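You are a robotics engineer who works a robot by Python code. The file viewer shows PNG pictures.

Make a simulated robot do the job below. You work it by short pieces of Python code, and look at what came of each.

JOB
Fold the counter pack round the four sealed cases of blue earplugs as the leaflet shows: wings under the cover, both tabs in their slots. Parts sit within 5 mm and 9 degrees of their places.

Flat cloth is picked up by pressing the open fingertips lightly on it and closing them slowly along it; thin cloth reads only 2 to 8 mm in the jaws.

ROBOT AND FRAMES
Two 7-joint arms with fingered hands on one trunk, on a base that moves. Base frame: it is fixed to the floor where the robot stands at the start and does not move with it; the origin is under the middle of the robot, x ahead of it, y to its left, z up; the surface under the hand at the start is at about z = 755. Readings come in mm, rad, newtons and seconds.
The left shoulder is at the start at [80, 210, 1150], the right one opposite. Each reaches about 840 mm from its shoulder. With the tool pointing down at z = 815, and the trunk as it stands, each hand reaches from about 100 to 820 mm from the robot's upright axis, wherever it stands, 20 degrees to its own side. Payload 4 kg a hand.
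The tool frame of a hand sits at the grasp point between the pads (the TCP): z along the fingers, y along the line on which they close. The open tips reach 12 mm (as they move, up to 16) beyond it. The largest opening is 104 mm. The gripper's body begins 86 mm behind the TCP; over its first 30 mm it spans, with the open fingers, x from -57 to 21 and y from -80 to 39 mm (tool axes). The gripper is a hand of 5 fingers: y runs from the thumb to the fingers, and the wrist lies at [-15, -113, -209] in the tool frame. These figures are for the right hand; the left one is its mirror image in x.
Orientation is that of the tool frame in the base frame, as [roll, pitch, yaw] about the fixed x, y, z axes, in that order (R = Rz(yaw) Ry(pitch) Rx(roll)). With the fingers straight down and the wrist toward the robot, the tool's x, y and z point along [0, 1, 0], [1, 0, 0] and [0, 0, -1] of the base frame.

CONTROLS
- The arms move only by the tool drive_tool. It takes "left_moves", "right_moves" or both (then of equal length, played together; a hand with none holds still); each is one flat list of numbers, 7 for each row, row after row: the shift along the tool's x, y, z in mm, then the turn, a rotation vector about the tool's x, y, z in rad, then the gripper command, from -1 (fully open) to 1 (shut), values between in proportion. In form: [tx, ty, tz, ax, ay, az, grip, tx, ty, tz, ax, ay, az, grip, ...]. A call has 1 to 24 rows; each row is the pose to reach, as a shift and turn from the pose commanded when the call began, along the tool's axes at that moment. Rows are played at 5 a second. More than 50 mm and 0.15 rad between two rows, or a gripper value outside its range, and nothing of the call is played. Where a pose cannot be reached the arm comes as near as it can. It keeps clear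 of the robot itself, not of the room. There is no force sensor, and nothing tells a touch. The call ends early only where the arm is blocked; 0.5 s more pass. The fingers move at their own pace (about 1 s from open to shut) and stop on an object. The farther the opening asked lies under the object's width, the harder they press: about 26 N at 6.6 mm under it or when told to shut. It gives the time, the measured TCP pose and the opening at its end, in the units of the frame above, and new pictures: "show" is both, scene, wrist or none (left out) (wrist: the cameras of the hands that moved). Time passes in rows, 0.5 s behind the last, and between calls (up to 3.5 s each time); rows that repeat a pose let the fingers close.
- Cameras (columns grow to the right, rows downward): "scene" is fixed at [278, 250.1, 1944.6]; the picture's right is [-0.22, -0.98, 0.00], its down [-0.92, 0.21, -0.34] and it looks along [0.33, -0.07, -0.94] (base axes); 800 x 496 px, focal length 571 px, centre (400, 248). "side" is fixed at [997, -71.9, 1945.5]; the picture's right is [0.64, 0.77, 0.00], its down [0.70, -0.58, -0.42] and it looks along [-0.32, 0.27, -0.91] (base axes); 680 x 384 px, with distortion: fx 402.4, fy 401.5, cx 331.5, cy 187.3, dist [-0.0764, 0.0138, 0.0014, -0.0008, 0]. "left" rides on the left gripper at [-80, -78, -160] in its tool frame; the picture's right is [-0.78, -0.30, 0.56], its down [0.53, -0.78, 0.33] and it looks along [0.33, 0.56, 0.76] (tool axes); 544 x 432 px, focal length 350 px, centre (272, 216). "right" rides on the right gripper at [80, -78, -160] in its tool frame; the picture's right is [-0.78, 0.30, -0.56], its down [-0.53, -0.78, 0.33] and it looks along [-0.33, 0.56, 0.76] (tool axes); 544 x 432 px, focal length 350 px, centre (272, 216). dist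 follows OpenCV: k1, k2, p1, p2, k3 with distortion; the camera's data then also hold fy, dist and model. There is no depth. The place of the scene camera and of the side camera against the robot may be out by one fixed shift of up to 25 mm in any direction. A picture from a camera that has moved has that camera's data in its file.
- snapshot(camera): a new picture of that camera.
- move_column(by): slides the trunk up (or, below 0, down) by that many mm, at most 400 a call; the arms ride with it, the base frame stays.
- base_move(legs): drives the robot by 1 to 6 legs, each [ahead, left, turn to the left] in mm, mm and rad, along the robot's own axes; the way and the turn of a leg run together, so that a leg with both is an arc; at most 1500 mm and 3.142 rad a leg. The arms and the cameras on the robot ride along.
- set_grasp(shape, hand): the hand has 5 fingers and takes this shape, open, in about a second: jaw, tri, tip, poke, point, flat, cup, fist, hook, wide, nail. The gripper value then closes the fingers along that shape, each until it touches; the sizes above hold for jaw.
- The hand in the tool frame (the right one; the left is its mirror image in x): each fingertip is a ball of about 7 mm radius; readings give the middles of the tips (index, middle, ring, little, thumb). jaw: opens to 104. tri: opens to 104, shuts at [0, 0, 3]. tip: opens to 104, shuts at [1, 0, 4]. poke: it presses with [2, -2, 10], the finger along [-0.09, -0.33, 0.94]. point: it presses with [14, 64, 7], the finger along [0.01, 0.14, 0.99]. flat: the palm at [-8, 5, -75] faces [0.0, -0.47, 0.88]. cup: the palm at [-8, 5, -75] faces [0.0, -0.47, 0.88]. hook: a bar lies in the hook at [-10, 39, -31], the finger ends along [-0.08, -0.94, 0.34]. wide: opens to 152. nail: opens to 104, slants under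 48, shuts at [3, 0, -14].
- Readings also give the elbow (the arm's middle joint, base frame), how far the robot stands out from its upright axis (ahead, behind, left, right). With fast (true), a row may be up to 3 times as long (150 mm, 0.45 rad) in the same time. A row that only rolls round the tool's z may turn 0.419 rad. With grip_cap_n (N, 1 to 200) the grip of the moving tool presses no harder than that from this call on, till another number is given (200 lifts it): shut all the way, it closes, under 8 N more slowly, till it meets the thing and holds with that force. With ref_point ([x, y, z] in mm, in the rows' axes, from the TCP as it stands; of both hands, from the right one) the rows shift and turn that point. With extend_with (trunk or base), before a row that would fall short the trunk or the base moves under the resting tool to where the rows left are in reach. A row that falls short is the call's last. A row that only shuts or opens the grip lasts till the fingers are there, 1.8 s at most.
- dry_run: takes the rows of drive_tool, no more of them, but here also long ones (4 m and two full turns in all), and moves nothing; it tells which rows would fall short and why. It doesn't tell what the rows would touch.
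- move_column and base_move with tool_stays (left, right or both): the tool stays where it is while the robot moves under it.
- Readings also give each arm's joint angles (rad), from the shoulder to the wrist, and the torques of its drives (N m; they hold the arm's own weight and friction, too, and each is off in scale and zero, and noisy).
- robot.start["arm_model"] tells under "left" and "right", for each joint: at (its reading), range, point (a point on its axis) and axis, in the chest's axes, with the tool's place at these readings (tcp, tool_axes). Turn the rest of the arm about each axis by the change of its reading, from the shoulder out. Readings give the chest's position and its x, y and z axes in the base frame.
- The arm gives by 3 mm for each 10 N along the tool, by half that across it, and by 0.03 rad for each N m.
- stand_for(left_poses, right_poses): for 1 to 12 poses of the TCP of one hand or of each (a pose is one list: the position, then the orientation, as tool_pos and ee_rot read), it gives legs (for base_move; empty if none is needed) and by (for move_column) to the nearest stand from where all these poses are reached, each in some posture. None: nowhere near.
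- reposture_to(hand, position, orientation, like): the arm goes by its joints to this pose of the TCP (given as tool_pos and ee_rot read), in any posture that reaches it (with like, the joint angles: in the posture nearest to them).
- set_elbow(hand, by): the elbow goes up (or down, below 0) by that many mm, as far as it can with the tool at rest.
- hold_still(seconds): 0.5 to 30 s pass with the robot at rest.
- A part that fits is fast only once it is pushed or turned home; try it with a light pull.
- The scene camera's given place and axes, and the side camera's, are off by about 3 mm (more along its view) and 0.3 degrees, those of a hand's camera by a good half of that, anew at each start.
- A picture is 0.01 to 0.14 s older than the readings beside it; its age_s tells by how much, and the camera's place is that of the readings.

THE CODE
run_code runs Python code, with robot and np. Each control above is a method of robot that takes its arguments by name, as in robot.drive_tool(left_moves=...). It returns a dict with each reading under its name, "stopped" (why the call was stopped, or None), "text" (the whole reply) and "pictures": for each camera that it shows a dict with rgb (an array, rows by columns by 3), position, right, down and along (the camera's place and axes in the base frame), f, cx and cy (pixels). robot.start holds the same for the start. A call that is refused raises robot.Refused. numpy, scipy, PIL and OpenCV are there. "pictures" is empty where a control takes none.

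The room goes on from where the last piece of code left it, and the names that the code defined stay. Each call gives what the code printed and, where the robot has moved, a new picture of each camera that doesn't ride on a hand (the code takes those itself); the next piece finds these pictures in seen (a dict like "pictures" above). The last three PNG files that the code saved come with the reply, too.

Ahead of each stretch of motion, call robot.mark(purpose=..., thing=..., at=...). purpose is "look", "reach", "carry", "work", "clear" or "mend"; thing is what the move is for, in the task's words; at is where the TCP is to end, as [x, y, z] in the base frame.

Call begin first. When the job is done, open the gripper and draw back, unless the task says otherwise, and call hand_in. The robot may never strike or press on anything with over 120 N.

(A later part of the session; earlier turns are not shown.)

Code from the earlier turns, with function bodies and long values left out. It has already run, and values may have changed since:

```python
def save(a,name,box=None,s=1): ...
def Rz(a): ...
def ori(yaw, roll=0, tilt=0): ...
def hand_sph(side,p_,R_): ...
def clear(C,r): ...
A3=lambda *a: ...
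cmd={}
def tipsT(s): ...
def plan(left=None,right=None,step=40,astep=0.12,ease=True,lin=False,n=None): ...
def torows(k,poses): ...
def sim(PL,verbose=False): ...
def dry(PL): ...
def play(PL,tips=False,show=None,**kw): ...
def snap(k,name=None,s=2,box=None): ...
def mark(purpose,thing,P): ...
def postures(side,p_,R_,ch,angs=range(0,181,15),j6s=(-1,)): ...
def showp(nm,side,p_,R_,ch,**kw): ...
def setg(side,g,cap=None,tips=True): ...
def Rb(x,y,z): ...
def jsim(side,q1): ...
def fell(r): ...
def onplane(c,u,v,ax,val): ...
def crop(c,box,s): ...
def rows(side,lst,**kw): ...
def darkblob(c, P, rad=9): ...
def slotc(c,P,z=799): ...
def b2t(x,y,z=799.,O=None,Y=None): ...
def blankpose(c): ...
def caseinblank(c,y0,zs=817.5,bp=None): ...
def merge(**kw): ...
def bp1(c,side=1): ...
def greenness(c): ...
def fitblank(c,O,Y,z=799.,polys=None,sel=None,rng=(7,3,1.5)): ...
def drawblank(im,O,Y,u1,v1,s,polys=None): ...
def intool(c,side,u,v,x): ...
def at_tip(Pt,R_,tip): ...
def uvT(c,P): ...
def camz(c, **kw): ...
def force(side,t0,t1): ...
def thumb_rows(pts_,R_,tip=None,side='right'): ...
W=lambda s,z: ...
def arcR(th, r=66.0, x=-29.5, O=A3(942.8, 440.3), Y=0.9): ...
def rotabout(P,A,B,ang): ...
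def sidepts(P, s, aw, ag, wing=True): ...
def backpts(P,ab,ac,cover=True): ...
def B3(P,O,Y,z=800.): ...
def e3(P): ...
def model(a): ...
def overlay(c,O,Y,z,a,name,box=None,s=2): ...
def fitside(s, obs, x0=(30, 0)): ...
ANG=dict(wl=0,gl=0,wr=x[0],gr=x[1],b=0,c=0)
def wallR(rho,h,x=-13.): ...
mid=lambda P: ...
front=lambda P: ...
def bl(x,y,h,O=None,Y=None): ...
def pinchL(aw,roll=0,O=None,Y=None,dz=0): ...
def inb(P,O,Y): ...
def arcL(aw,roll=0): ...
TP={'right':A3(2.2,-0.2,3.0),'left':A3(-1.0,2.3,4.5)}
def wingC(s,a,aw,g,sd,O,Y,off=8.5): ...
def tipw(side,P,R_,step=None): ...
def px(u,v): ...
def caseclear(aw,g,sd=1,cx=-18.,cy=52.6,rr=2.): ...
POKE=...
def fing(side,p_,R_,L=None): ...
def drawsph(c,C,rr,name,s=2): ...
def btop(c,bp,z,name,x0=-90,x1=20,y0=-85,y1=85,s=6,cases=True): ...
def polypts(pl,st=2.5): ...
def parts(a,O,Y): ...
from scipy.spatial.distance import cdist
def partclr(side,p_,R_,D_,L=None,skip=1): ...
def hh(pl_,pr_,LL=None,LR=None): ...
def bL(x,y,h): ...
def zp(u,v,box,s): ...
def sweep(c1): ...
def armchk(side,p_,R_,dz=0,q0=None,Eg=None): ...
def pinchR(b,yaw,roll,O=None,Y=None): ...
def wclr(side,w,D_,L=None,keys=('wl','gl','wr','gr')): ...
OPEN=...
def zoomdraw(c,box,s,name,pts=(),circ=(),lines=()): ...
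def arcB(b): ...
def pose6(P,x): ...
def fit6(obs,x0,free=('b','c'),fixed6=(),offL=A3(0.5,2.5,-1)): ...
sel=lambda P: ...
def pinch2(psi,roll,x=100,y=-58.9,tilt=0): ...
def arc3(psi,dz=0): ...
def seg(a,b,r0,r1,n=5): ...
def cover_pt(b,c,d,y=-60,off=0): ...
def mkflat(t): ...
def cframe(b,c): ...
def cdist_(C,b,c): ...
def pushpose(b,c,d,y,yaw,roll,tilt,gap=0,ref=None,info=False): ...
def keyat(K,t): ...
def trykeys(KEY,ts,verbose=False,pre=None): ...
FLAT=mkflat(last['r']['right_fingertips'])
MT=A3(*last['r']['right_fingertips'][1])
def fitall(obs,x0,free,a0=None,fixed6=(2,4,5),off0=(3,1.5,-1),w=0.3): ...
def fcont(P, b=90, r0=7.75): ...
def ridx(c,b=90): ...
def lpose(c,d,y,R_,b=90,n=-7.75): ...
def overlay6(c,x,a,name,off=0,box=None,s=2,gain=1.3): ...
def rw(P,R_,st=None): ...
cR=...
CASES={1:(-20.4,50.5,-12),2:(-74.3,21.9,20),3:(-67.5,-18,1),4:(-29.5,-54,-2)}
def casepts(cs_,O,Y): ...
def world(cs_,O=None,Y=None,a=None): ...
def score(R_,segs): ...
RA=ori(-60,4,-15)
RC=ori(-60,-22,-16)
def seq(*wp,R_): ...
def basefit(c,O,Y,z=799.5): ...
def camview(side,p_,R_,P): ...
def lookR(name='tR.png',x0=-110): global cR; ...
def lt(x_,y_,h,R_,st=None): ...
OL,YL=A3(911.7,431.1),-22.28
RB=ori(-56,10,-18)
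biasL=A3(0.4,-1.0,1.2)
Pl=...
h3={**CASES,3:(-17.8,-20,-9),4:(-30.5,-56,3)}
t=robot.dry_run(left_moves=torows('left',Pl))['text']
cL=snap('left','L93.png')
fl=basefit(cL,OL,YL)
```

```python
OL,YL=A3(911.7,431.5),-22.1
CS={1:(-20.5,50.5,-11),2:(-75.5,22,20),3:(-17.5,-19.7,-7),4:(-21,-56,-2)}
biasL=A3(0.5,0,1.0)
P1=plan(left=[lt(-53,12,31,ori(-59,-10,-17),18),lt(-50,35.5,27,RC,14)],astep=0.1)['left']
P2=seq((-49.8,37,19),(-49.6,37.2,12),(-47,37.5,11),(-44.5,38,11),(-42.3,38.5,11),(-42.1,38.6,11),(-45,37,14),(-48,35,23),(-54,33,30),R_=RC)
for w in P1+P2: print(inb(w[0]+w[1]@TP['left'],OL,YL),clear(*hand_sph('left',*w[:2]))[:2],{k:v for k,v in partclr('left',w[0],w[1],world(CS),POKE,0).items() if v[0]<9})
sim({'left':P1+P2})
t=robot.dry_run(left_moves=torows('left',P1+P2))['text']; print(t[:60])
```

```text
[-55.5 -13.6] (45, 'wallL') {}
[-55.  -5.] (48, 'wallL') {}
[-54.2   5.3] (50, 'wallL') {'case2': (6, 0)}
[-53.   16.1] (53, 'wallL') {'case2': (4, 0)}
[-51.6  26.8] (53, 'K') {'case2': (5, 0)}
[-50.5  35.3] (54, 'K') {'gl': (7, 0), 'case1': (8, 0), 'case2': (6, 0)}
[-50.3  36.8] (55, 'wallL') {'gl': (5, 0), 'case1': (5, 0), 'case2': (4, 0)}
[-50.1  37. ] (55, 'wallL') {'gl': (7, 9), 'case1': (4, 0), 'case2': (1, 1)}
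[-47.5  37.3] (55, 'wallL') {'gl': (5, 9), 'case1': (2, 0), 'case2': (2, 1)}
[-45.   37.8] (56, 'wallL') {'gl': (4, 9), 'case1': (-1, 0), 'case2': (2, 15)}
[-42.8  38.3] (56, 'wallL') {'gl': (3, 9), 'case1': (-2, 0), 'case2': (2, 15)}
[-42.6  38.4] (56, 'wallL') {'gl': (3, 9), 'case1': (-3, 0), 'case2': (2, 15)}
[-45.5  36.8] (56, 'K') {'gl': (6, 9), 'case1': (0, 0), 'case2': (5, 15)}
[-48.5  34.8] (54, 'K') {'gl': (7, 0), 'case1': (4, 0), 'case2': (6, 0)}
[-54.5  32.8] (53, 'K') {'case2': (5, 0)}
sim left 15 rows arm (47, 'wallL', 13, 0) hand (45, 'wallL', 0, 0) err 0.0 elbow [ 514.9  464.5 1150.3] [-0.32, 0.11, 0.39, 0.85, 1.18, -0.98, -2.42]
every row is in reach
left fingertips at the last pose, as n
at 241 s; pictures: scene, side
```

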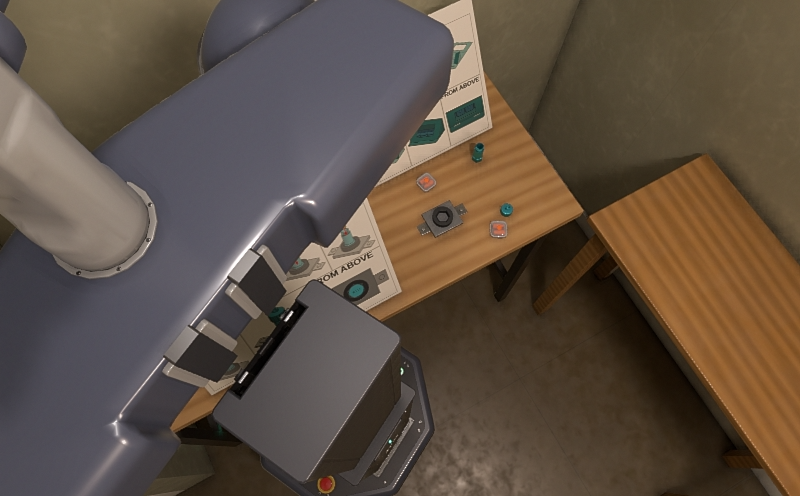

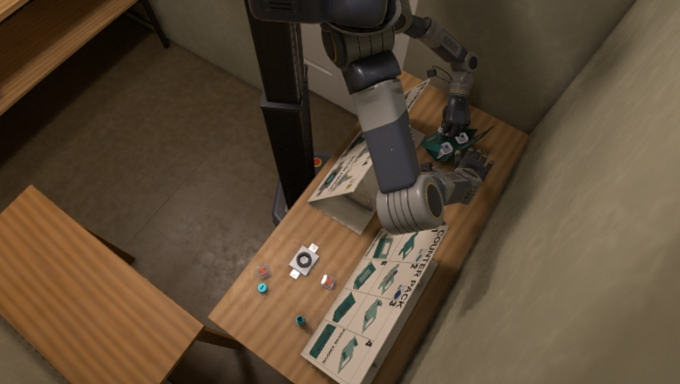

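```python
best=[]
for o_ in ((-58,-20,-9),(-58,-24,-8),(-65,-24,-9),(-52,-24,-9),(-65,-28,-8),(-72,-26,-8),(-58,-28,-6)):
    R_=ori(*o_); z=[]
    for P in ((-49,36,12),(-42.3,37.5,12)):
        w=lt(*P,R_); C,rr=fing('left',*w[:2]); W=world(CS)
        z.append({k:round((cdist(C[1:],W[k]).min(1)-rr[1:]).min(),1) for k in ('gl','case2','b','c','case3')}|{'o':clear(*hand_sph('left',*w[:2]))[:2]})
    print(o_,z)
```

```text
(-58, -20, -9) [{'gl': np.float64(6.3), 'case2': np.float64(2.6), 'b': np.float64(37.0), 'c': np.float64(46.3), 'case3': np.float64(26.4), 'o': (42, 'K')}, {'gl': np.float64(2.8), 'case2': np.float64(6.7), 'b': np.float64(31.1), 'c': np.float64(39.6), 'case3': np.float64(28.1), 'o': (43, 'K')}]
(-58, -24, -8) [{'gl': np.float64(9.1), 'case2': np.float64(1.8), 'b': np.float64(37.5), 'c': np.float64(47.4), 'case3': np.float64(24.8), 'o': (34, 'K')}, {'gl': np.float64(5.7), 'case2': np.float64(6.0), 'b': np.float64(31.6), 'c': np.float64(40.8), 'case3': np.float64(26.5), 'o': (35, 'K')}]
(-65, -24, -9) [{'gl': np.float64(10.4), 'case2': np.float64(1.4), 'b': np.float64(39.4), 'c': np.float64(48.2), 'case3': np.float64(23.9), 'o': (57, 'K')}, {'gl': np.float64(6.4), 'case2': np.float64(5.8), 'b': np.float64(33.6), 'c': np.float64(41.5), 'case3': np.float64(25.2), 'o': (58, 'K')}]
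(-52, -24, -9) [{'gl': np.float64(6.8), 'case2': np.float64(2.0), 'b': np.float64(37.0), 'c': np.float64(48.2), 'case3': np.float64(26.8), 'o': (18, 'K')}, {'gl': np.float64(4.4), 'case2': np.float64(5.5), 'b': np.float64(31.2), 'c': np.float64(41.5), 'case3': np.float64(26.1), 'o': (20, 'K')}]
(-65, -28, -8) [{'gl': np.float64(12.9), 'case2': np.float64(0.5), 'b': np.float64(40.1), 'c': np.float64(49.7), 'case3': np.float64(22.4), 'o': (51, 'K')}, {'gl': np.float64(10.0), 'case2': np.float64(4.8), 'b': np.float64(34.2), 'c': np.float64(43.0), 'case3': np.float64(23.7), 'o': (51, 'K')}]
(-72, -26, -8) [{'gl': np.float64(12.0), 'case2': np.float64(0.6), 'b': np.float64(41.2), 'c': np.float64(49.3), 'case3': np.float64(21.8), 'o': (58, 'wallL')}, {'gl': np.float64(9.5), 'case2': np.float64(6.0), 'b': np.float64(35.4), 'c': np.float64(42.6), 'case3': np.float64(22.8), 'o': (59, 'wallL')}]
(-58, -28, -6) [{'gl': np.float64(12.3), 'case2': np.float64(1.0), 'b': np.float64(37.3), 'c': np.float64(48.0), 'case3': np.float64(22.7), 'o': (26, 'K')}, {'gl': np.float64(8.8), 'case2': np.float64(5.6), 'b': np.float64(31.4), 'c': np.float64(41.3), 'case3': np.float64(24.3), 'o': (27, 'K')}]
at 241 s; pictures: none, as the robot has not moved
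```

```python
RC=ori(-62,-22,-9)
P1=plan(left=[lt(-52,12,33,ori(-59,-9,-12),18),lt(-49,35,28,RC,14)],astep=0.1)['left']
P2=seq((-48.8,36,20),(-48.6,36.2,13),(-46.5,36.7,12),(-44.2,37.4,12),(-42.2,38,12),(-42,38.2,12),(-45,36.5,15),(-48,34.5,24),(-55,33,33),R_=RC)
t=robot.dry_run(left_moves=torows('left',P1+P2))['text']; print(t[:30])
if t.startswith('every'):
    mark('mend','blue earplug case',P2[5][0])
    r=play({'left':P1+P2})
    f_=lookR(); 
    cL=snap('left','L94.png'); fl=basefit(cL,OL,YL); print('pack L',fl); btop(cL,fl,817.5,'tL.png',x0=-110,x1=15,y0=-85,y1=85,s=6)
    print('tip',inb(tipsT('left')[0],OL,YL),tipsT('left')[0][2])
```

```text
every row is in reach
left fin
["left joints allow a turn about the tool's z of: [3.84, -0.873]"]
t 244.0 chest [ 528.9  246.6 1450.6] hd 28.2
left [871.  483.5 835.4] dev [-1.4 -1.3  0.1] [-0.2  0.3 -0.3] gap 0.0 elbow [ 504.7  465.2 1150.9] clr (72, 'wallL', 13) (48, 'K', 8) q [-0.36, 0.08, 0.33, 0.97, 1.03, -0.93, -2.26]
pack R (array([909. , 430.4]), -23.02, (40, 0.12))
pack L (array([914.3, 429.3]), -22.63, (61, 0.16))
tip [-56.3  31. ] 832.1393463730703
at 244 s; pictures: scene, side, tR.png, L94.png, tL.png
```

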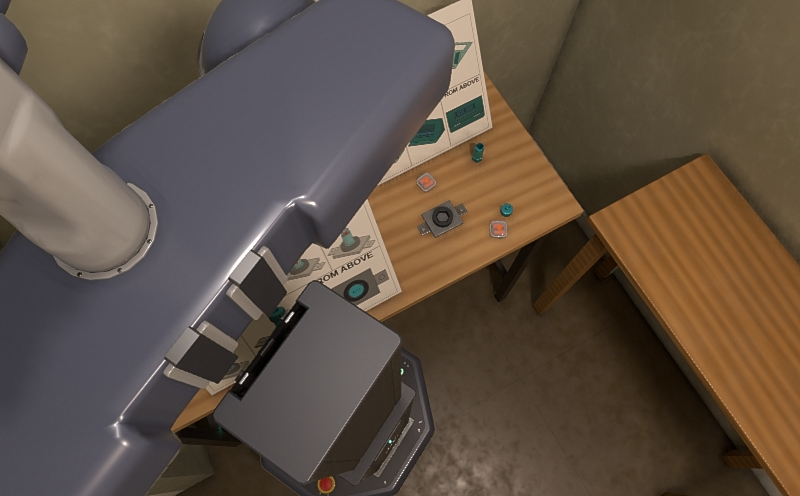

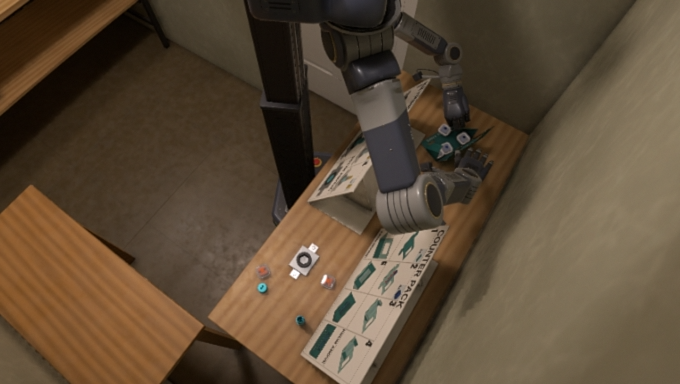

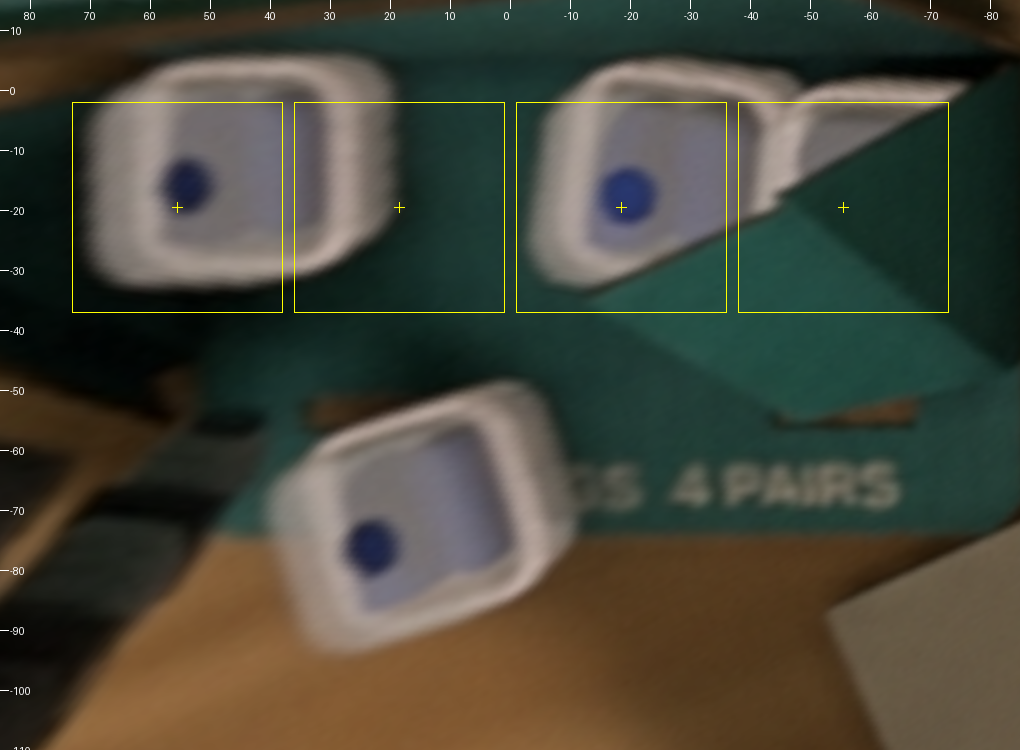

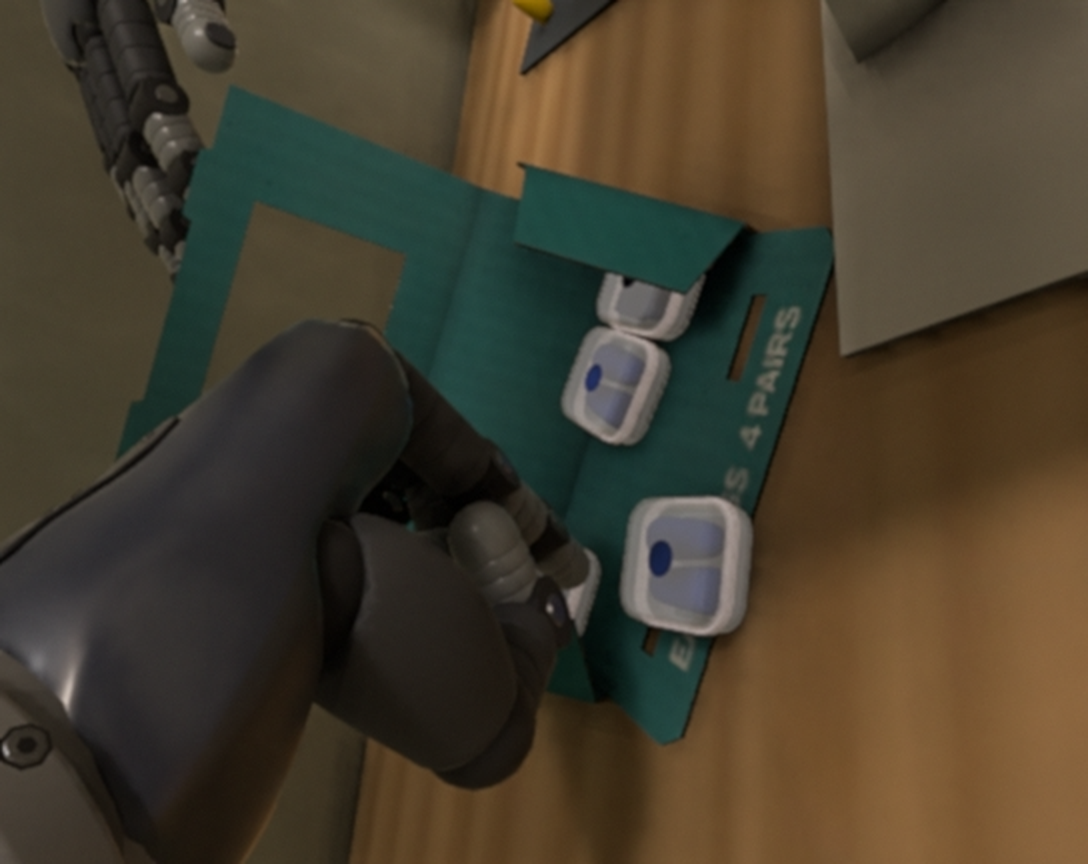

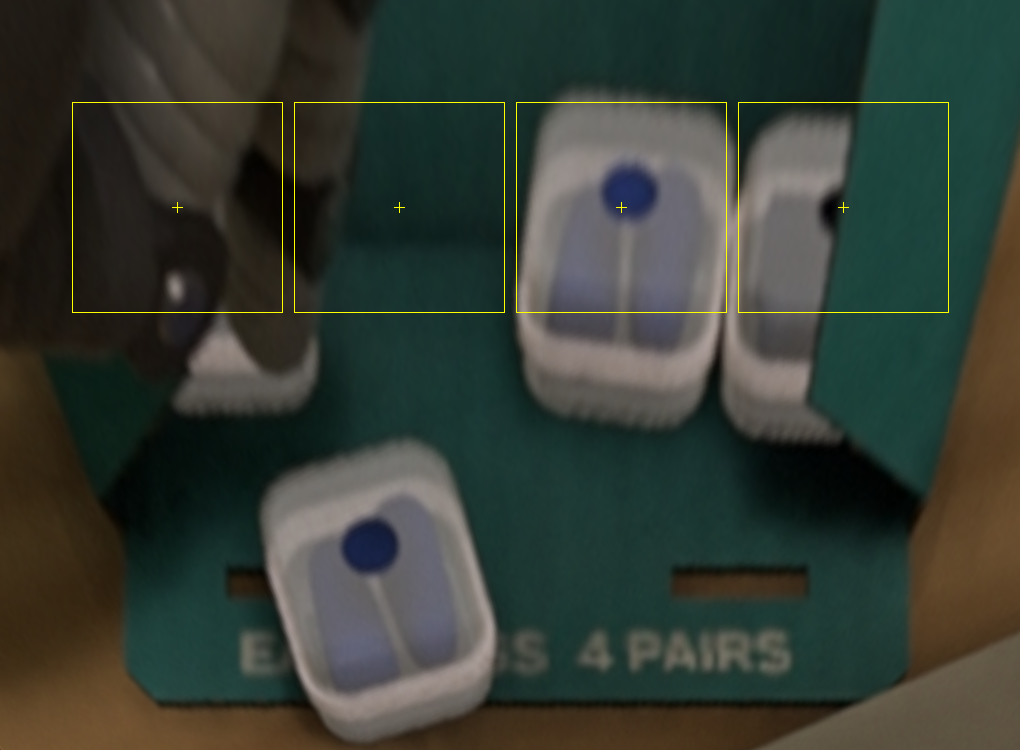

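```python
def pushsim(c0,path,rho,rb=8.0,hw=17.0):
    X=np.array(c0[:2],float); th=np.radians(c0[2]); out=[]
    for A,B in zip(path[:-1],path[1:]):
        A=np.array(A,float);B=np.array(B,float); n=int(np.linalg.norm(B-A)/0.1)+1
        for k in range(n):
            F=A+(B-A)*(k+1)/n; v=(B-A)/n; R2=Rz(np.degrees(th))[:2,:2]; L=R2.T@(F-X)
            cp=np.clip(L,-11.5,11.5); dv=L-cp; dist=np.linalg.norm(dv)-(hw-11.5)-rb
            if dist<0:
                nrm=-dv/np.linalg.norm(dv); r_=R2@(L+nrm*rb)
                if v@(R2@nrm)>0:
                    w=(r_[0]*v[1]-r_[1]*v[0])/(rho**2+r_@r_); X=X+v-w*A3(-r_[1],r_[0]); th+=w
        out.append((round(X[0],1),round(X[1],1),round(np.degrees(th),1)))
    return out
for y0,y1 in ((24,20),(26,22),(28,24),(28,22),(30,24),(30,26),(32,26)):
    print(y0,y1,[pushsim((-76,23,19),[(-108,y0),(-101,y0),(-79,y1)],rho)[-1] for rho in (13,19)])
```

```text
24 20 [(np.float64(-52.2), np.float64(18.5), np.float64(17.5)), (np.float64(-52.2), np.float64(18.7), np.float64(18.0))]
26 22 [(np.float64(-52.4), np.float64(16.4), np.float64(11.1)), (np.float64(-52.1), np.float64(17.2), np.float64(13.6))]
28 24 [(np.float64(-52.6), np.float64(15.2), np.float64(7.7)), (np.float64(-52.0), np.float64(16.4), np.float64(11.4))]
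28 22 [(np.float64(-51.8), np.float64(14.9), np.float64(13.0)), (np.float64(-51.5), np.float64(15.6), np.float64(15.0))]
30 24 [(np.float64(-52.1), np.float64(14.0), np.float64(10.2)), (np.float64(-51.7), np.float64(15.0), np.float64(13.1))]
30 26 [(np.float64(-53.0), np.float64(14.4), np.float64(5.2)), (np.float64(-52.2), np.float64(15.8), np.float64(9.5))]
32 26 [(np.float64(-52.8), np.float64(13.3), np.float64(7.8)), (np.float64(-52.1), np.float64(14.4), np.float64(11.4))]
at 244 s; pictures: none, as the robot has not moved
```

```python
for y0 in (24,26,28,30):
    for y1 in (26,28,30):
        print(y0,y1,[tuple(float(v) for v in pushsim((-76,23,19),[(-108,y0),(-101,y0),(-80,y1)],rho)[-1]) for rho in (13,19)])
```

```text
24 26 [(-54.6, 19.8, 2.7), (-54.0, 21.4, 7.8)]
24 28 [(-55.2, 20.3, -2.2), (-54.4, 22.3, 4.4)]
24 30 [(-55.9, 20.9, -7.1), (-54.8, 23.3, 1.0)]
26 26 [(-54.6, 17.5, 2.2), (-53.8, 19.1, 7.3)]
26 28 [(-55.3, 18.1, -2.6), (-54.3, 20.0, 3.9)]
26 30 [(-56.1, 18.8, -7.2), (-54.8, 21.0, 0.6)]
28 26 [(-54.3, 16.0, 3.7), (-53.5, 17.5, 8.5)]
28 28 [(-55.2, 16.5, -1.1), (-54.1, 18.4, 5.0)]
28 30 [(-56.2, 17.2, -5.8), (-54.7, 19.3, 1.6)]
30 26 [(-53.8, 14.8, 6.3), (-53.1, 16.0, 10.3)]
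30 28 [(-54.8, 15.3, 1.5), (-53.7, 16.9, 6.8)]
30 30 [(-55.8, 15.9, -3.2), (-54.4, 17.9, 3.4)]
at 244 s; pictures: none, as the robot has not moved
```

```python
OL,YL=A3(914.3,429.3),-22.63
CS={1:(-16,54,0),2:(-76,23,19),3:(-17,-20,-8),4:(-20.3,-56,-2)}
RD=ori(-62,-22,-13); biasL=A3(-0.3,-0.7,0.7)
P1=plan(left=[lt(-97,29,33,RD,22),lt(-110,27,26,RD,14),lt(-110,27,13,RD,12)])['left']
P2=seq((-106,27,11),(-101,27,11),(-96,27.3,11),(-90.5,27.7,11),(-85,28.1,11),(-81,28.4,11),(-80,28.5,11),R_=RD)
for w in P1+P2[:1]: print(inb(w[0]+w[1]@TP['left'],OL,YL),clear(*hand_sph('left',*w[:2]))[:2],{k:v for k,v in partclr('left',w[0],w[1],world(CS),POKE,0).items() if v[0]<9})
t=robot.dry_run(left_moves=torows('left',P1+P2))['text']; print(t[:30])
mn=min(min([v[0] for v in partclr('left',w[0],w[1],world(CS),POKE,0).values()]+[15]) for w in P1)
if t.startswith('every') and mn>=4:
    mark('mend','blue earplug case',P2[-1][0])
    r=play({'left':P1+P2})
    f_=lookR(); 
    cL=snap('left'); fl=basefit(cL,OL,YL); print('pack L',fl); btop(cL,fl,817.5,'tL.png',x0=-110,x1=15,y0=-85,y1=85,s=6)
    print('tip',inb(tipsT('left')[0],OL,YL),tipsT('left')[0][2])
```

```text
[-79.8  31.5] (57, 'wallL') {}
[-100.1   29.4] (47, 'wallL') {'case2': (7, 0)}
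[-111.    27.3] (45, 'wallL') {}
[-110.    27.8] (45, 'wallL') {'case2': (7, 0)}
[-106.    27.8] (46, 'wallL') {'case2': (4, 0)}
every row is in reach
left fin
["left joints allow a turn about the tool's z of: [4.014, -1.222]"]
t 246.5 chest [ 529.2  246.7 1450.6] hd 28.2
left [852.2 488.8 815.1] dev [ 0.8 -0.5  1.7] [-0.1 -0.1 -0.2] gap 0.0 elbow [ 506.7  465.1 1146.3] clr (57, 'wallL', 13) (55, 'wallL', 0) q [-0.29, 0.09, 0.38, 0.84, 1.14, -0.99, -2.47]
pack R (array([908.7, 429.9]), -22.99, (50, 0.15))
pack L (array([911.6, 432.1]), -22.48, (66, 0.21))
tip [-79.1  29.1] 811.977347240271
at 247 s; pictures: scene, side, tR.png, tL.png
```

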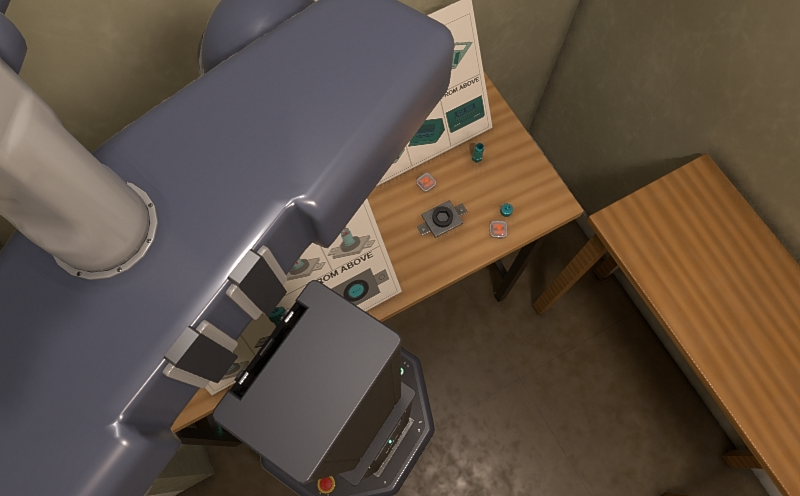

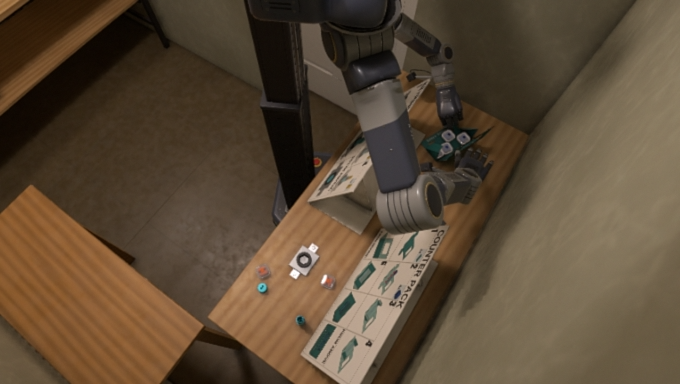

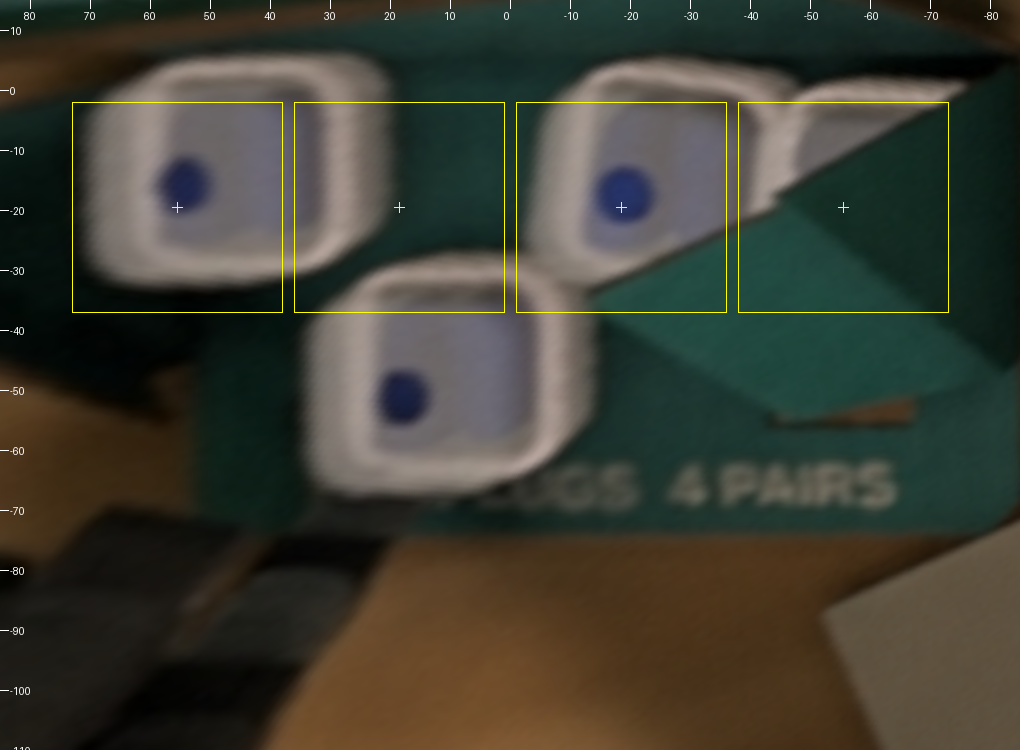

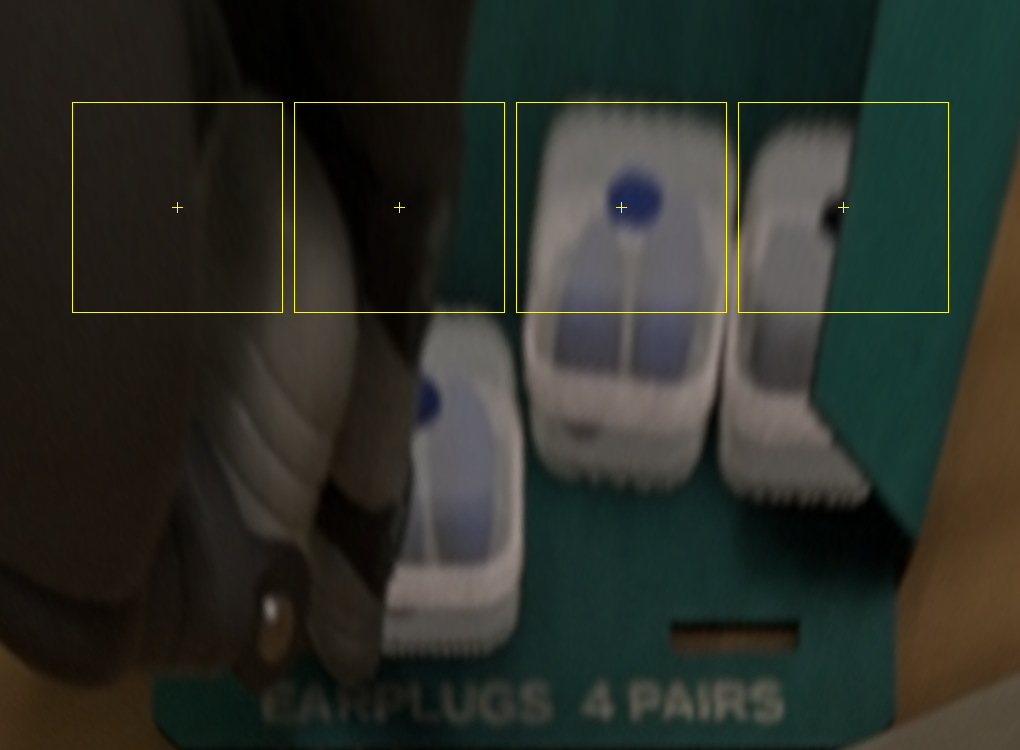

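```python
OL,YL=fl[0],fl[1]; biasL=A3(0.6,-0.6,1.5)
P2=seq((-79,25,11.5),(-79,19,11.5),(-76.5,17.8,11.5),(-71,17.6,11.5),(-64,17.6,11.5),(-57,17.6,11.5),(-51,17.6,11.5),(-46,17.6,11.5),(-43.2,17.6,11.5),(-43,17.6,11.5),(-49,17.6,14),(-62,19,22),(-80,24,36),R_=RD)
CS[2]=(-19,17.5,0)
print([{k:v for k,v in partclr('left',w[0],w[1],world(CS),POKE,0).items() if v[0]<7} for w in P2[7:]],clear(*hand_sph('left',*P2[9][:2])))
t=robot.dry_run(left_moves=torows('left',P2))['text']; print(t[:30])
if t.startswith('every') and clear(*hand_sph('left',*P2[9][:2]))[0]>18:
    mark('mend','blue earplug case',P2[9][0])
    r=play({'left':P2})
    f_=lookR(); 
    cL=snap('left','L95.png'); fl=basefit(cL,OL,YL); print('pack L',fl); btop(cL,fl,817.5,'tL.png',x0=-110,x1=15,y0=-85,y1=85,s=6)
    print('tip',inb(tipsT('left')[0],OL,YL),tipsT('left')[0][2])
```

```text
[{'case2': (5, 0)}, {'case2': (2, 0)}, {'case2': (2, 0)}, {}, {}, {}] (40, 'K', 8)
every row is in reach
left fin
["left joints allow a turn about the tool's z of: [4.014, -2.793]"]
t 249.7 chest [ 529.1  246.6 1450.6] hd 28.2
left [845.5 488.1 837.9] dev [-0.4  0.4  0.3] [-0.1 -0.1 -0.2] gap 0.0 elbow [ 486.5  460.9 1150. ] clr (57, 'wallL', 13) (56, 'wallL', 0) q [-0.3, 0.02, 0.36, 0.99, 1.13, -1.01, -2.37]
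pack R (array([908.9, 429.6]), -22.92, (73, 0.17))
pack L (array([915.2, 429.9]), -22.49, (77, 0.18))
tip [-81.3  24.6] 834.777347240271
at 250 s; pictures: scene, side, tR.png, L95.png, tL.png
```

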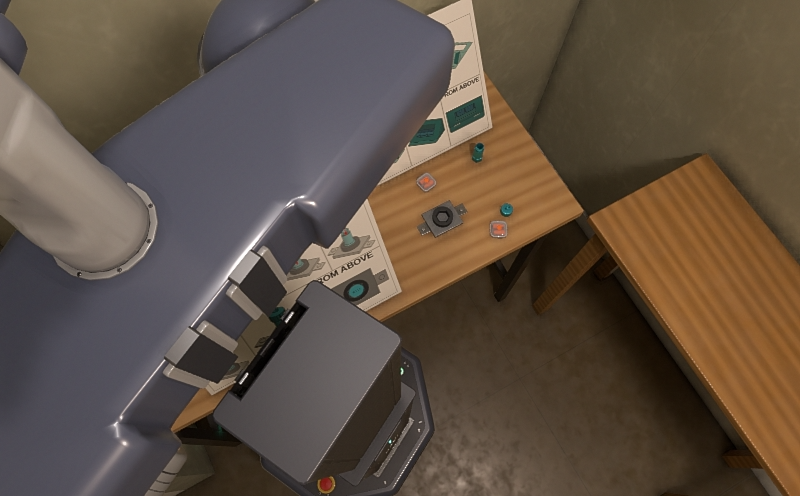

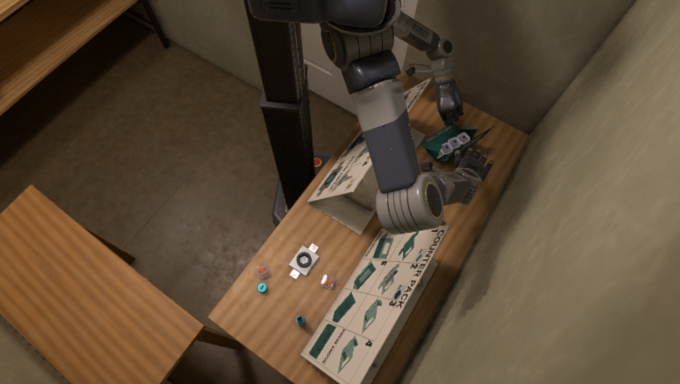

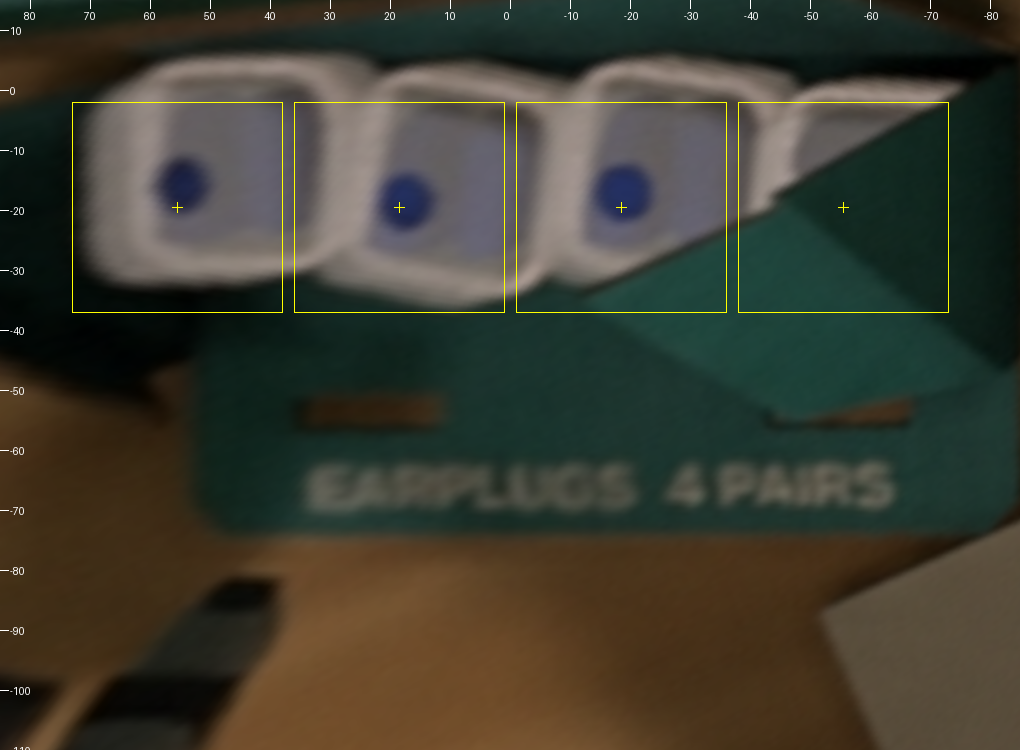

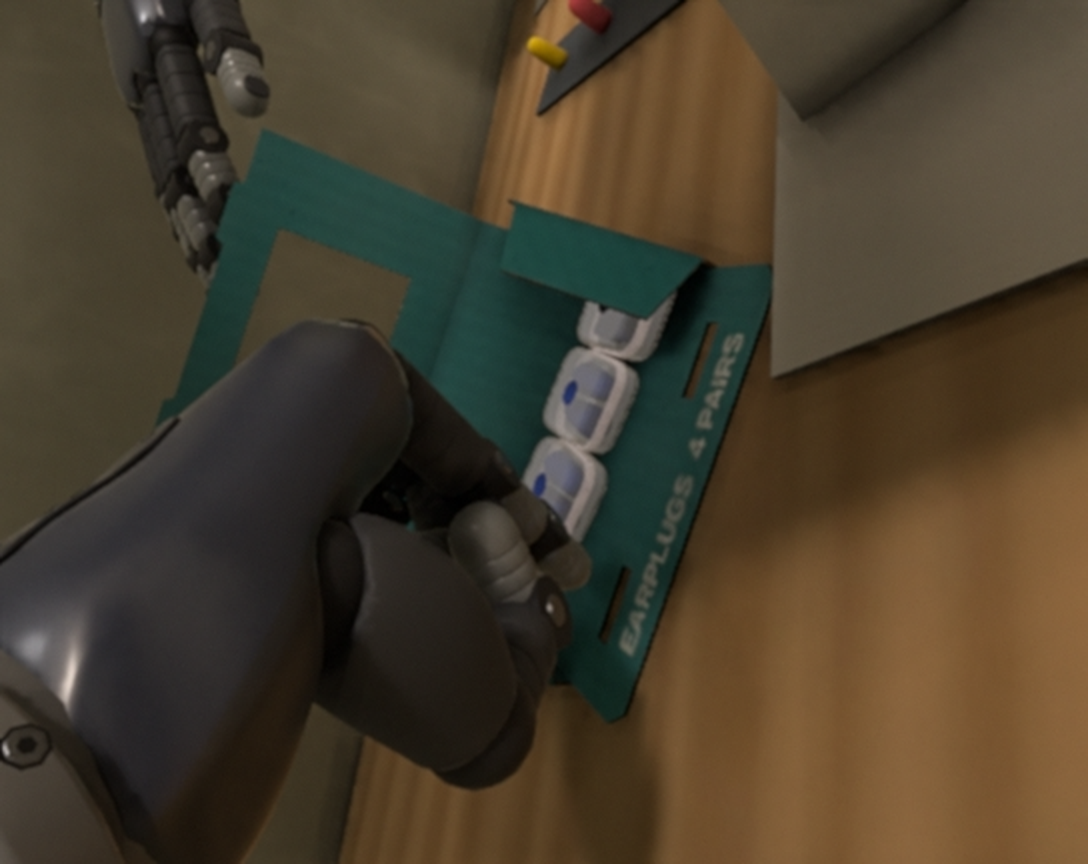

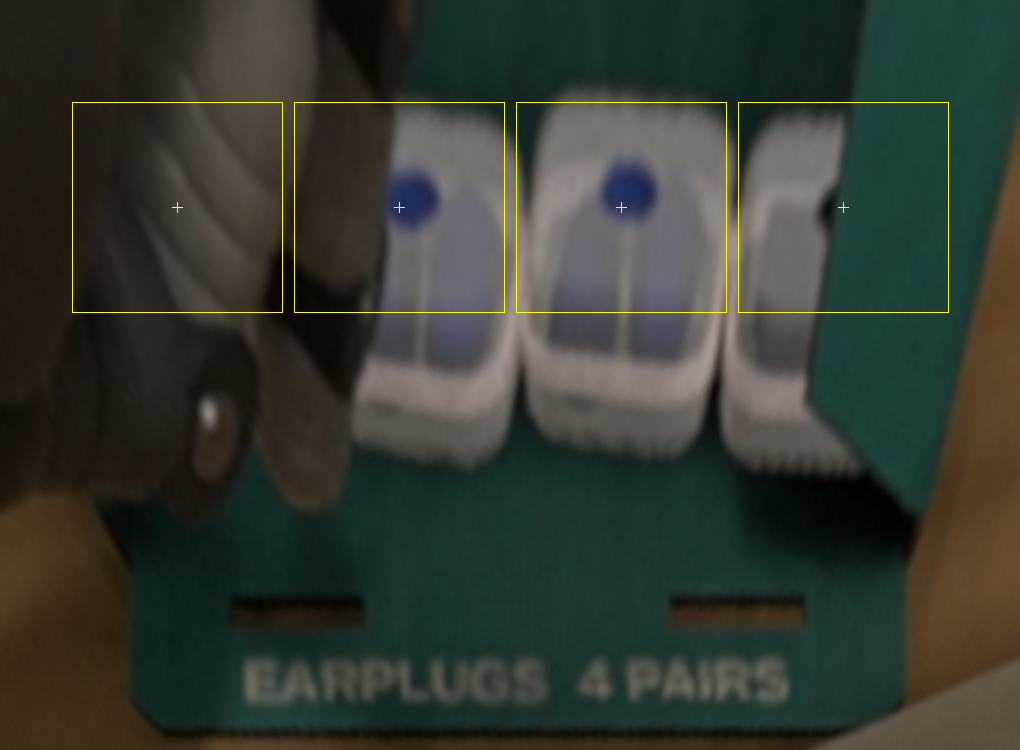

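```python
MTL=MT*A3(-1,1,1)
O_N=A3(950,432); Y_N=-22.5
def lflat(P,R_,st=None): return (A3(*P)-R_@MTL,R_,-1.0)+((st,) if st else ())
CS={1:(-17,54,0),2:(-17,17,0),3:(-17,-19,0),4:(-20.3,-56,-2)}
def hs_flat(p_,R_):
    C,rr=hand_sph('left',p_,R_); return C[:-1],rr[:-1]
out=[]
for yaw in (-20,-28,-36,-44):
    for roll in (-8,0,8):
        for tilt in (5,-3,-10,-18):
            R_=ori(yaw,roll,tilt); z=[]
            for O_ in (A3(911.6,431.6),O_N):
                w=lflat(bl(-51,5,7,O_,Y_N),R_); e,ac,el,q=armchk('left',*w[:2]); z.append((float(e),ac[:2],clear(*hs_flat(*w[:2]))[:2]))
            C,rr=fing('left',*w[:2],FLAT); W=world(CS,O_N,Y_N,dict(ANG,b=90,c=90)); pc={k:round((cdist(C,W[k]).min(1)-rr).min()) for k in ('c','gl','gr')}
            low=np.round(C[[0,14,28,42,54],2]-800-7,1).tolist()
            sc=min(min(a_[1][0],a_[2][0]) for a_ in z)-10*max(a_[0] for a_ in z)
            out.append((sc,yaw,roll,tilt,z,pc,low))
out.sort(key=lambda v:-v[0])
for o_ in out[:16]: print(o_)
```

```text
(-114.0, -20, -8, 5, [(0.1, (-23, 'wallL'), (-25, 'wallL')), (8.9, (-18, 'wallL'), (-25, 'wallL'))], {'c': -3, 'gl': -5, 'gr': 49}, [0.6, 0.0, 12.4, 30.2, 4.3])
(-256.0, -20, -8, -3, [(8.8, (-25, 'wallL'), (-32, 'wallL')), (22.4, (-17, 'wallL'), (-32, 'wallL'))], {'c': -1, 'gl': -2, 'gr': 49}, [-2.8, 0.0, 14.1, 32.2, -6.0])
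(-334.0, -28, -8, 5, [(9.0, (-28, 'wallL'), (-36, 'wallL')), (29.8, (-16, 'wallL'), (-36, 'wallL'))], {'c': -1, 'gl': -6, 'gr': 49}, [0.6, 0.0, 12.4, 30.2, 4.3])
(-426.0, -20, 0, 5, [(19.4, (-29, 'wallL'), (-44, 'wallL')), (38.2, (-18, 'wallL'), (-44, 'wallL'))], {'c': 10, 'gl': -5, 'gr': 49}, [1.0, 0.0, 9.7, 23.5, 1.9])
(-476.0, -28, -8, -3, [(26.8, (-27, 'wallL'), (-46, 'wallL')), (43.0, (-17, 'wallL'), (-46, 'wallL'))], {'c': 1, 'gl': -4, 'gr': 49}, [-2.8, 0.0, 14.1, 32.2, -6.0])
(-495.0, -20, -8, -10, [(35.5, (-18, 'wallL'), (-37, 'wallL')), (45.7, (-11, 'wallL'), (-38, 'wallL'))], {'c': 2, 'gl': 2, 'gr': 49}, [-5.7, 0.0, 15.4, 33.4, -14.9])
(-546.0, -36, -8, 5, [(28.3, (-23, 'wallL'), (-42, 'wallL')), (50.3, (-11, 'wallL'), (-43, 'wallL'))], {'c': -1, 'gl': -5, 'gr': 49}, [0.6, 0.0, 12.4, 30.2, 4.3])
(-571.0, -20, 0, -3, [(34.8, (-26, 'wallL'), (-50, 'wallL')), (52.1, (-15, 'wallL'), (-50, 'wallL'))], {'c': 12, 'gl': -5, 'gr': 49}, [-2.4, 0.0, 11.4, 25.5, -8.4])
(-638.0, -28, 0, 5, [(38.8, (-28, 'wallL'), (-50, 'wallL')), (58.8, (-16, 'wallL'), (-50, 'wallL'))], {'c': 11, 'gl': -6, 'gr': 49}, [1.0, 0.0, 9.7, 23.5, 1.9])
(-688.0, -36, -8, -3, [(45.8, (-24, 'wallL'), (-49, 'wallL')), (63.9, (-13, 'wallL'), (-49, 'wallL'))], {'c': 2, 'gl': -6, 'gr': 49}, [-2.8, 0.0, 14.1, 32.2, -6.0])
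(-694.0, -28, -8, -10, [(51.4, (-22, 'wallL'), (-51, 'wallL')), (64.3, (-13, 'wallL'), (-50, 'wallL'))], {'c': 4, 'gl': -2, 'gr': 49}, [-5.7, 0.0, 15.4, 33.4, -14.9])
(-708.0, -20, 8, 5, [(48.4, (-27, 'wallL'), (-45, 'wallL')), (66.3, (-16, 'wallL'), (-45, 'wallL'))], {'c': 22, 'gl': -6, 'gr': 48}, [1.4, 0.0, 6.9, 16.4, -0.4])
(-746.0, -44, -8, 5, [(47.0, (-15, 'wallL'), (-44, 'wallL')), (70.1, (-3, 'wallL'), (-45, 'wallL'))], {'c': -2, 'gl': -6, 'gr': 49}, [0.6, 0.0, 12.4, 30.2, 4.3])
(-751.0, -20, 0, -10, [(57.1, (-21, 'wallL'), (-50, 'wallL')), (70.1, (-12, 'wallL'), (-50, 'wallL'))], {'c': 15, 'gl': -2, 'gr': 49}, [-5.4, 0.0, 12.8, 26.8, -17.3])
(-768.0, -28, 0, -3, [(53.8, (-26, 'wallL'), (-42, 'wallL')), (72.6, (-16, 'wallL'), (-41, 'wallL'))], {'c': 13, 'gl': -5, 'gr': 49}, [-2.4, 0.0, 11.4, 25.5, -8.4])
(-808.0, -20, -8, -18, [(68.3, (-11, 'wallL'), (-42, 'wallL')), (76.5, (-5, 'wallL'), (-43, 'wallL'))], {'c': 7, 'gl': 6, 'gr': 49}, [-9.0, 0.0, 16.5, 34.2, -24.8])
at 250 s; pictures: none, as the robot has not moved
```

```python
RDD=RD.copy(); RD=np.array([[0,1,0],[1,0,0],[0,0,-1.]])
print(np.abs(ori(-60,4,-15)-RA).max(),np.abs(ori(-62,-22,-13)-RDD).max(),np.abs(cmd['left'][1]-RDD).max())
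out=[]
for yaw in (-20,-28,-36,-44):
    for roll in (-8,0,8):
        for tilt in (5,-3,-10,-18):
            R_=ori(yaw,roll,tilt); z=[]
            for O_ in (A3(911.6,431.6),O_N):
                w=lflat(bl(-51,5,7,O_,Y_N),R_); e,ac,el,q=armchk('left',*w[:2]); z.append((float(e),ac[:2],clear(*hs_flat(*w[:2]))[:2]))
            C,rr=fing('left',*w[:2],FLAT); W=world(CS,O_N,Y_N,dict(ANG,b=90,c=90)); pc={k:round((cdist(C,W[k]).min(1)-rr).min()) for k in ('c','gl','gr')}
            low=np.round(C[[0,14,28,42,54],2]-800-7,1).tolist()
            sc=min(min(a_[1][0],a_[2][0]) for a_ in z)-10*max(a_[0] for a_ in z)
            out.append((sc,yaw,roll,tilt,z,pc,low,q))
out.sort(key=lambda v:-v[0])
for o_ in out[:16]: print(o_)
```

```text
0.0 0.0 0.0
(51.0, -44, -8, -3, [(0.0, (53, 'wallL'), (51, 'wallL')), (0.0, (52, 'wallL'), (51, 'wallL'))], {'c': 9, 'gl': 10, 'gr': 33}, [5.9, 0.0, 7.5, 21.4, 17.8], [-0.27, 0.11, 0.38, 0.82, 0.88, -0.85, -2.0])
(50.0, -44, 0, 5, [(0.0, (52, 'wallL'), (51, 'wallL')), (0.0, (52, 'wallL'), (50, 'wallL'))], {'c': 2, 'gl': 6, 'gr': 33}, [10.1, 0.0, 5.6, 19.6, 31.9], [-0.29, 0.16, 0.35, 0.88, 0.6, -0.97, -1.65])
(44.0, -36, 0, -10, [(0.0, (46, 'wallL'), (44, 'wallL')), (0.0, (45, 'wallL'), (44, 'wallL'))], {'c': 25, 'gl': 13, 'gr': 31}, [7.7, 0.0, 3.1, 11.4, 18.6], [-0.21, 0.14, 0.43, 0.67, 1.04, -0.89, -2.06])
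(41.0, -28, 8, -18, [(0.0, (43, 'wallL'), (42, 'wallL')), (0.0, (43, 'wallL'), (41, 'K'))], {'c': 35, 'gl': 18, 'gr': 31}, [8.9, 0.0, -1.4, 0.5, 17.4], [-0.06, 0.23, 0.48, 0.38, 1.16, -0.97, -2.25])
(40.0, -36, 8, 5, [(0.0, (52, 'wallL'), (48, 'K')), (0.0, (52, 'wallL'), (40, 'K'))], {'c': 9, 'gl': 10, 'gr': 31}, [12.9, 0.0, 2.3, 13.2, 38.6], [-0.29, 0.16, 0.36, 0.88, 0.61, -1.01, -1.46])
(38.0, -44, -8, 5, [(0.0, (71, 'wallL'), (49, 'K')), (0.0, (71, 'wallL'), (38, 'K'))], {'c': -1, 'gl': 10, 'gr': 32}, [7.2, 0.0, 8.8, 25.7, 24.7], [-0.34, 0.08, 0.32, 0.96, 0.65, -0.83, -1.69])
(37.0, -44, -8, -10, [(0.0, (39, 'wallL'), (37, 'wallL')), (0.0, (38, 'wallL'), (37, 'wallL'))], {'c': 18, 'gl': 10, 'gr': 34}, [4.8, 0.0, 6.3, 17.4, 11.5], [-0.18, 0.18, 0.43, 0.63, 1.03, -0.9, -2.27])
(36.0, -36, 0, -3, [(0.0, (58, 'wallL'), (48, 'K')), (0.0, (57, 'wallL'), (36, 'K'))], {'c': 16, 'gl': 12, 'gr': 31}, [8.9, 0.0, 4.3, 15.4, 25.1], [-0.29, 0.09, 0.37, 0.84, 0.87, -0.85, -1.78])
(35.0, -36, -8, -18, [(0.0, (57, 'wallL'), (43, 'K')), (0.0, (56, 'wallL'), (35, 'K'))], {'c': 30, 'gl': 15, 'gr': 31}, [3.3, 0.0, 4.8, 12.4, 4.1], [-0.16, 0.17, 0.49, 0.46, 1.32, -0.89, -2.53])
(34.0, -28, 8, -10, [(0.0, (52, 'wallL'), (46, 'K')), (0.0, (51, 'wallL'), (34, 'K'))], {'c': 28, 'gl': 17, 'gr': 30}, [10.5, 0.0, -0.1, 5.0, 25.3], [-0.23, 0.12, 0.43, 0.68, 1.07, -0.89, -1.9])
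(34.0, -36, 8, -3, [(0.0, (36, 'wallL'), (35, 'wallL')), (0.0, (36, 'wallL'), (34, 'wallL'))], {'c': 20, 'gl': 11, 'gr': 32}, [11.7, 0.0, 1.0, 8.9, 31.8], [-0.21, 0.18, 0.4, 0.73, 0.79, -0.99, -1.74])
(32.0, -36, 0, -18, [(0.0, (35, 'wallL'), (33, 'wallL')), (0.1, (35, 'wallL'), (33, 'wallL'))], {'c': 34, 'gl': 14, 'gr': 32}, [6.2, 0.0, 1.8, 6.6, 11.0], [-0.02, 0.27, 0.47, 0.35, 1.12, -0.97, -2.41])
(32.0, -44, 0, -3, [(0.0, (33, 'wallL'), (32, 'wallL')), (0.0, (33, 'wallL'), (32, 'wallL'))], {'c': 13, 'gl': 6, 'gr': 33}, [8.9, 0.0, 4.3, 15.4, 25.1], [-0.2, 0.2, 0.39, 0.73, 0.77, -0.98, -1.92])
(31.0, -44, 8, 5, [(0.0, (33, 'wallL'), (32, 'wallL')), (0.0, (33, 'wallL'), (31, 'wallL'))], {'c': 5, 'gl': 3, 'gr': 33}, [12.9, 0.0, 2.3, 13.2, 38.6], [-0.22, 0.26, 0.35, 0.76, 0.55, -1.09, -1.61])
(28.0, -36, -8, -10, [(0.0, (67, 'wallL'), (41, 'K')), (0.0, (67, 'wallL'), (28, 'K'))], {'c': 21, 'gl': 14, 'gr': 31}, [4.8, 0.0, 6.3, 17.4, 11.5], [-0.29, 0.06, 0.39, 0.75, 1.2, -0.75, -2.18])
(26.0, -28, 8, -3, [(0.0, (61, 'wallL'), (40, 'K')), (0.0, (61, 'wallL'), (26, 'K'))], {'c': 21, 'gl': 16, 'gr': 30}, [11.7, 0.0, 1.0, 8.9, 31.8], [-0.3, 0.07, 0.37, 0.85, 0.89, -0.87, -1.6])
at 250 s; pictures: none, as the robot has not moved
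```

```python
LF=ori(-31,6,-15); OL,YL=A3(912.2,431.3),-22.4
wS=lflat(bL(-72,10,74),LF); print(wS[0])
PL=plan(left=[wS],step=24,astep=0.12); sim(PL)
W=world(CS)
for w in PL['left']: print(w[0],partclr('left',w[0],w[1],W,POKE,0),clear(*hand_sph('left',*w[:2]))[:2])
print(partclr('left',wS[0],LF,W,FLAT,0),partclr('left',wS[0],LF,W,OPEN,0),fing('left',wS[0],LF,OPEN)[0][:,2].min(),clear(*fing('left',wS[0],LF,FLAT)),hh(wS,cmd['right'],FLAT,FLAT))
t=robot.dry_run(left_moves=torows('left',PL['left']))['text']; print(t[:30])
```

```text
[758.8 508.9 829.2]
sim left 6 rows arm (28, 'wallL', 13, 5) hand (27, 'wallL', 0, 5) err 0.0 elbow [ 452.4  446.1 1154.6] [-0.21, -0.11, 0.45, 1.06, 1.13, -1.1, -1.88]
[834.6 490.4 836.5] {} (53, 'wallL')
[819.5 494.1 835.1] {} (48, 'wallL')
[802.4 498.3 833.4] {} (42, 'wallL')
[785.3 502.5 831.8] {} (36, 'wallL')
[770.1 506.2 830.3] {} (31, 'wallL')
[758.8 508.9 829.2] {} (27, 'wallL')
{} {} 812.5518588252759 (69, 'K', 60) (145, 14, 0)
every row is in reach
left fin
at 250 s; pictures: scene, side
```

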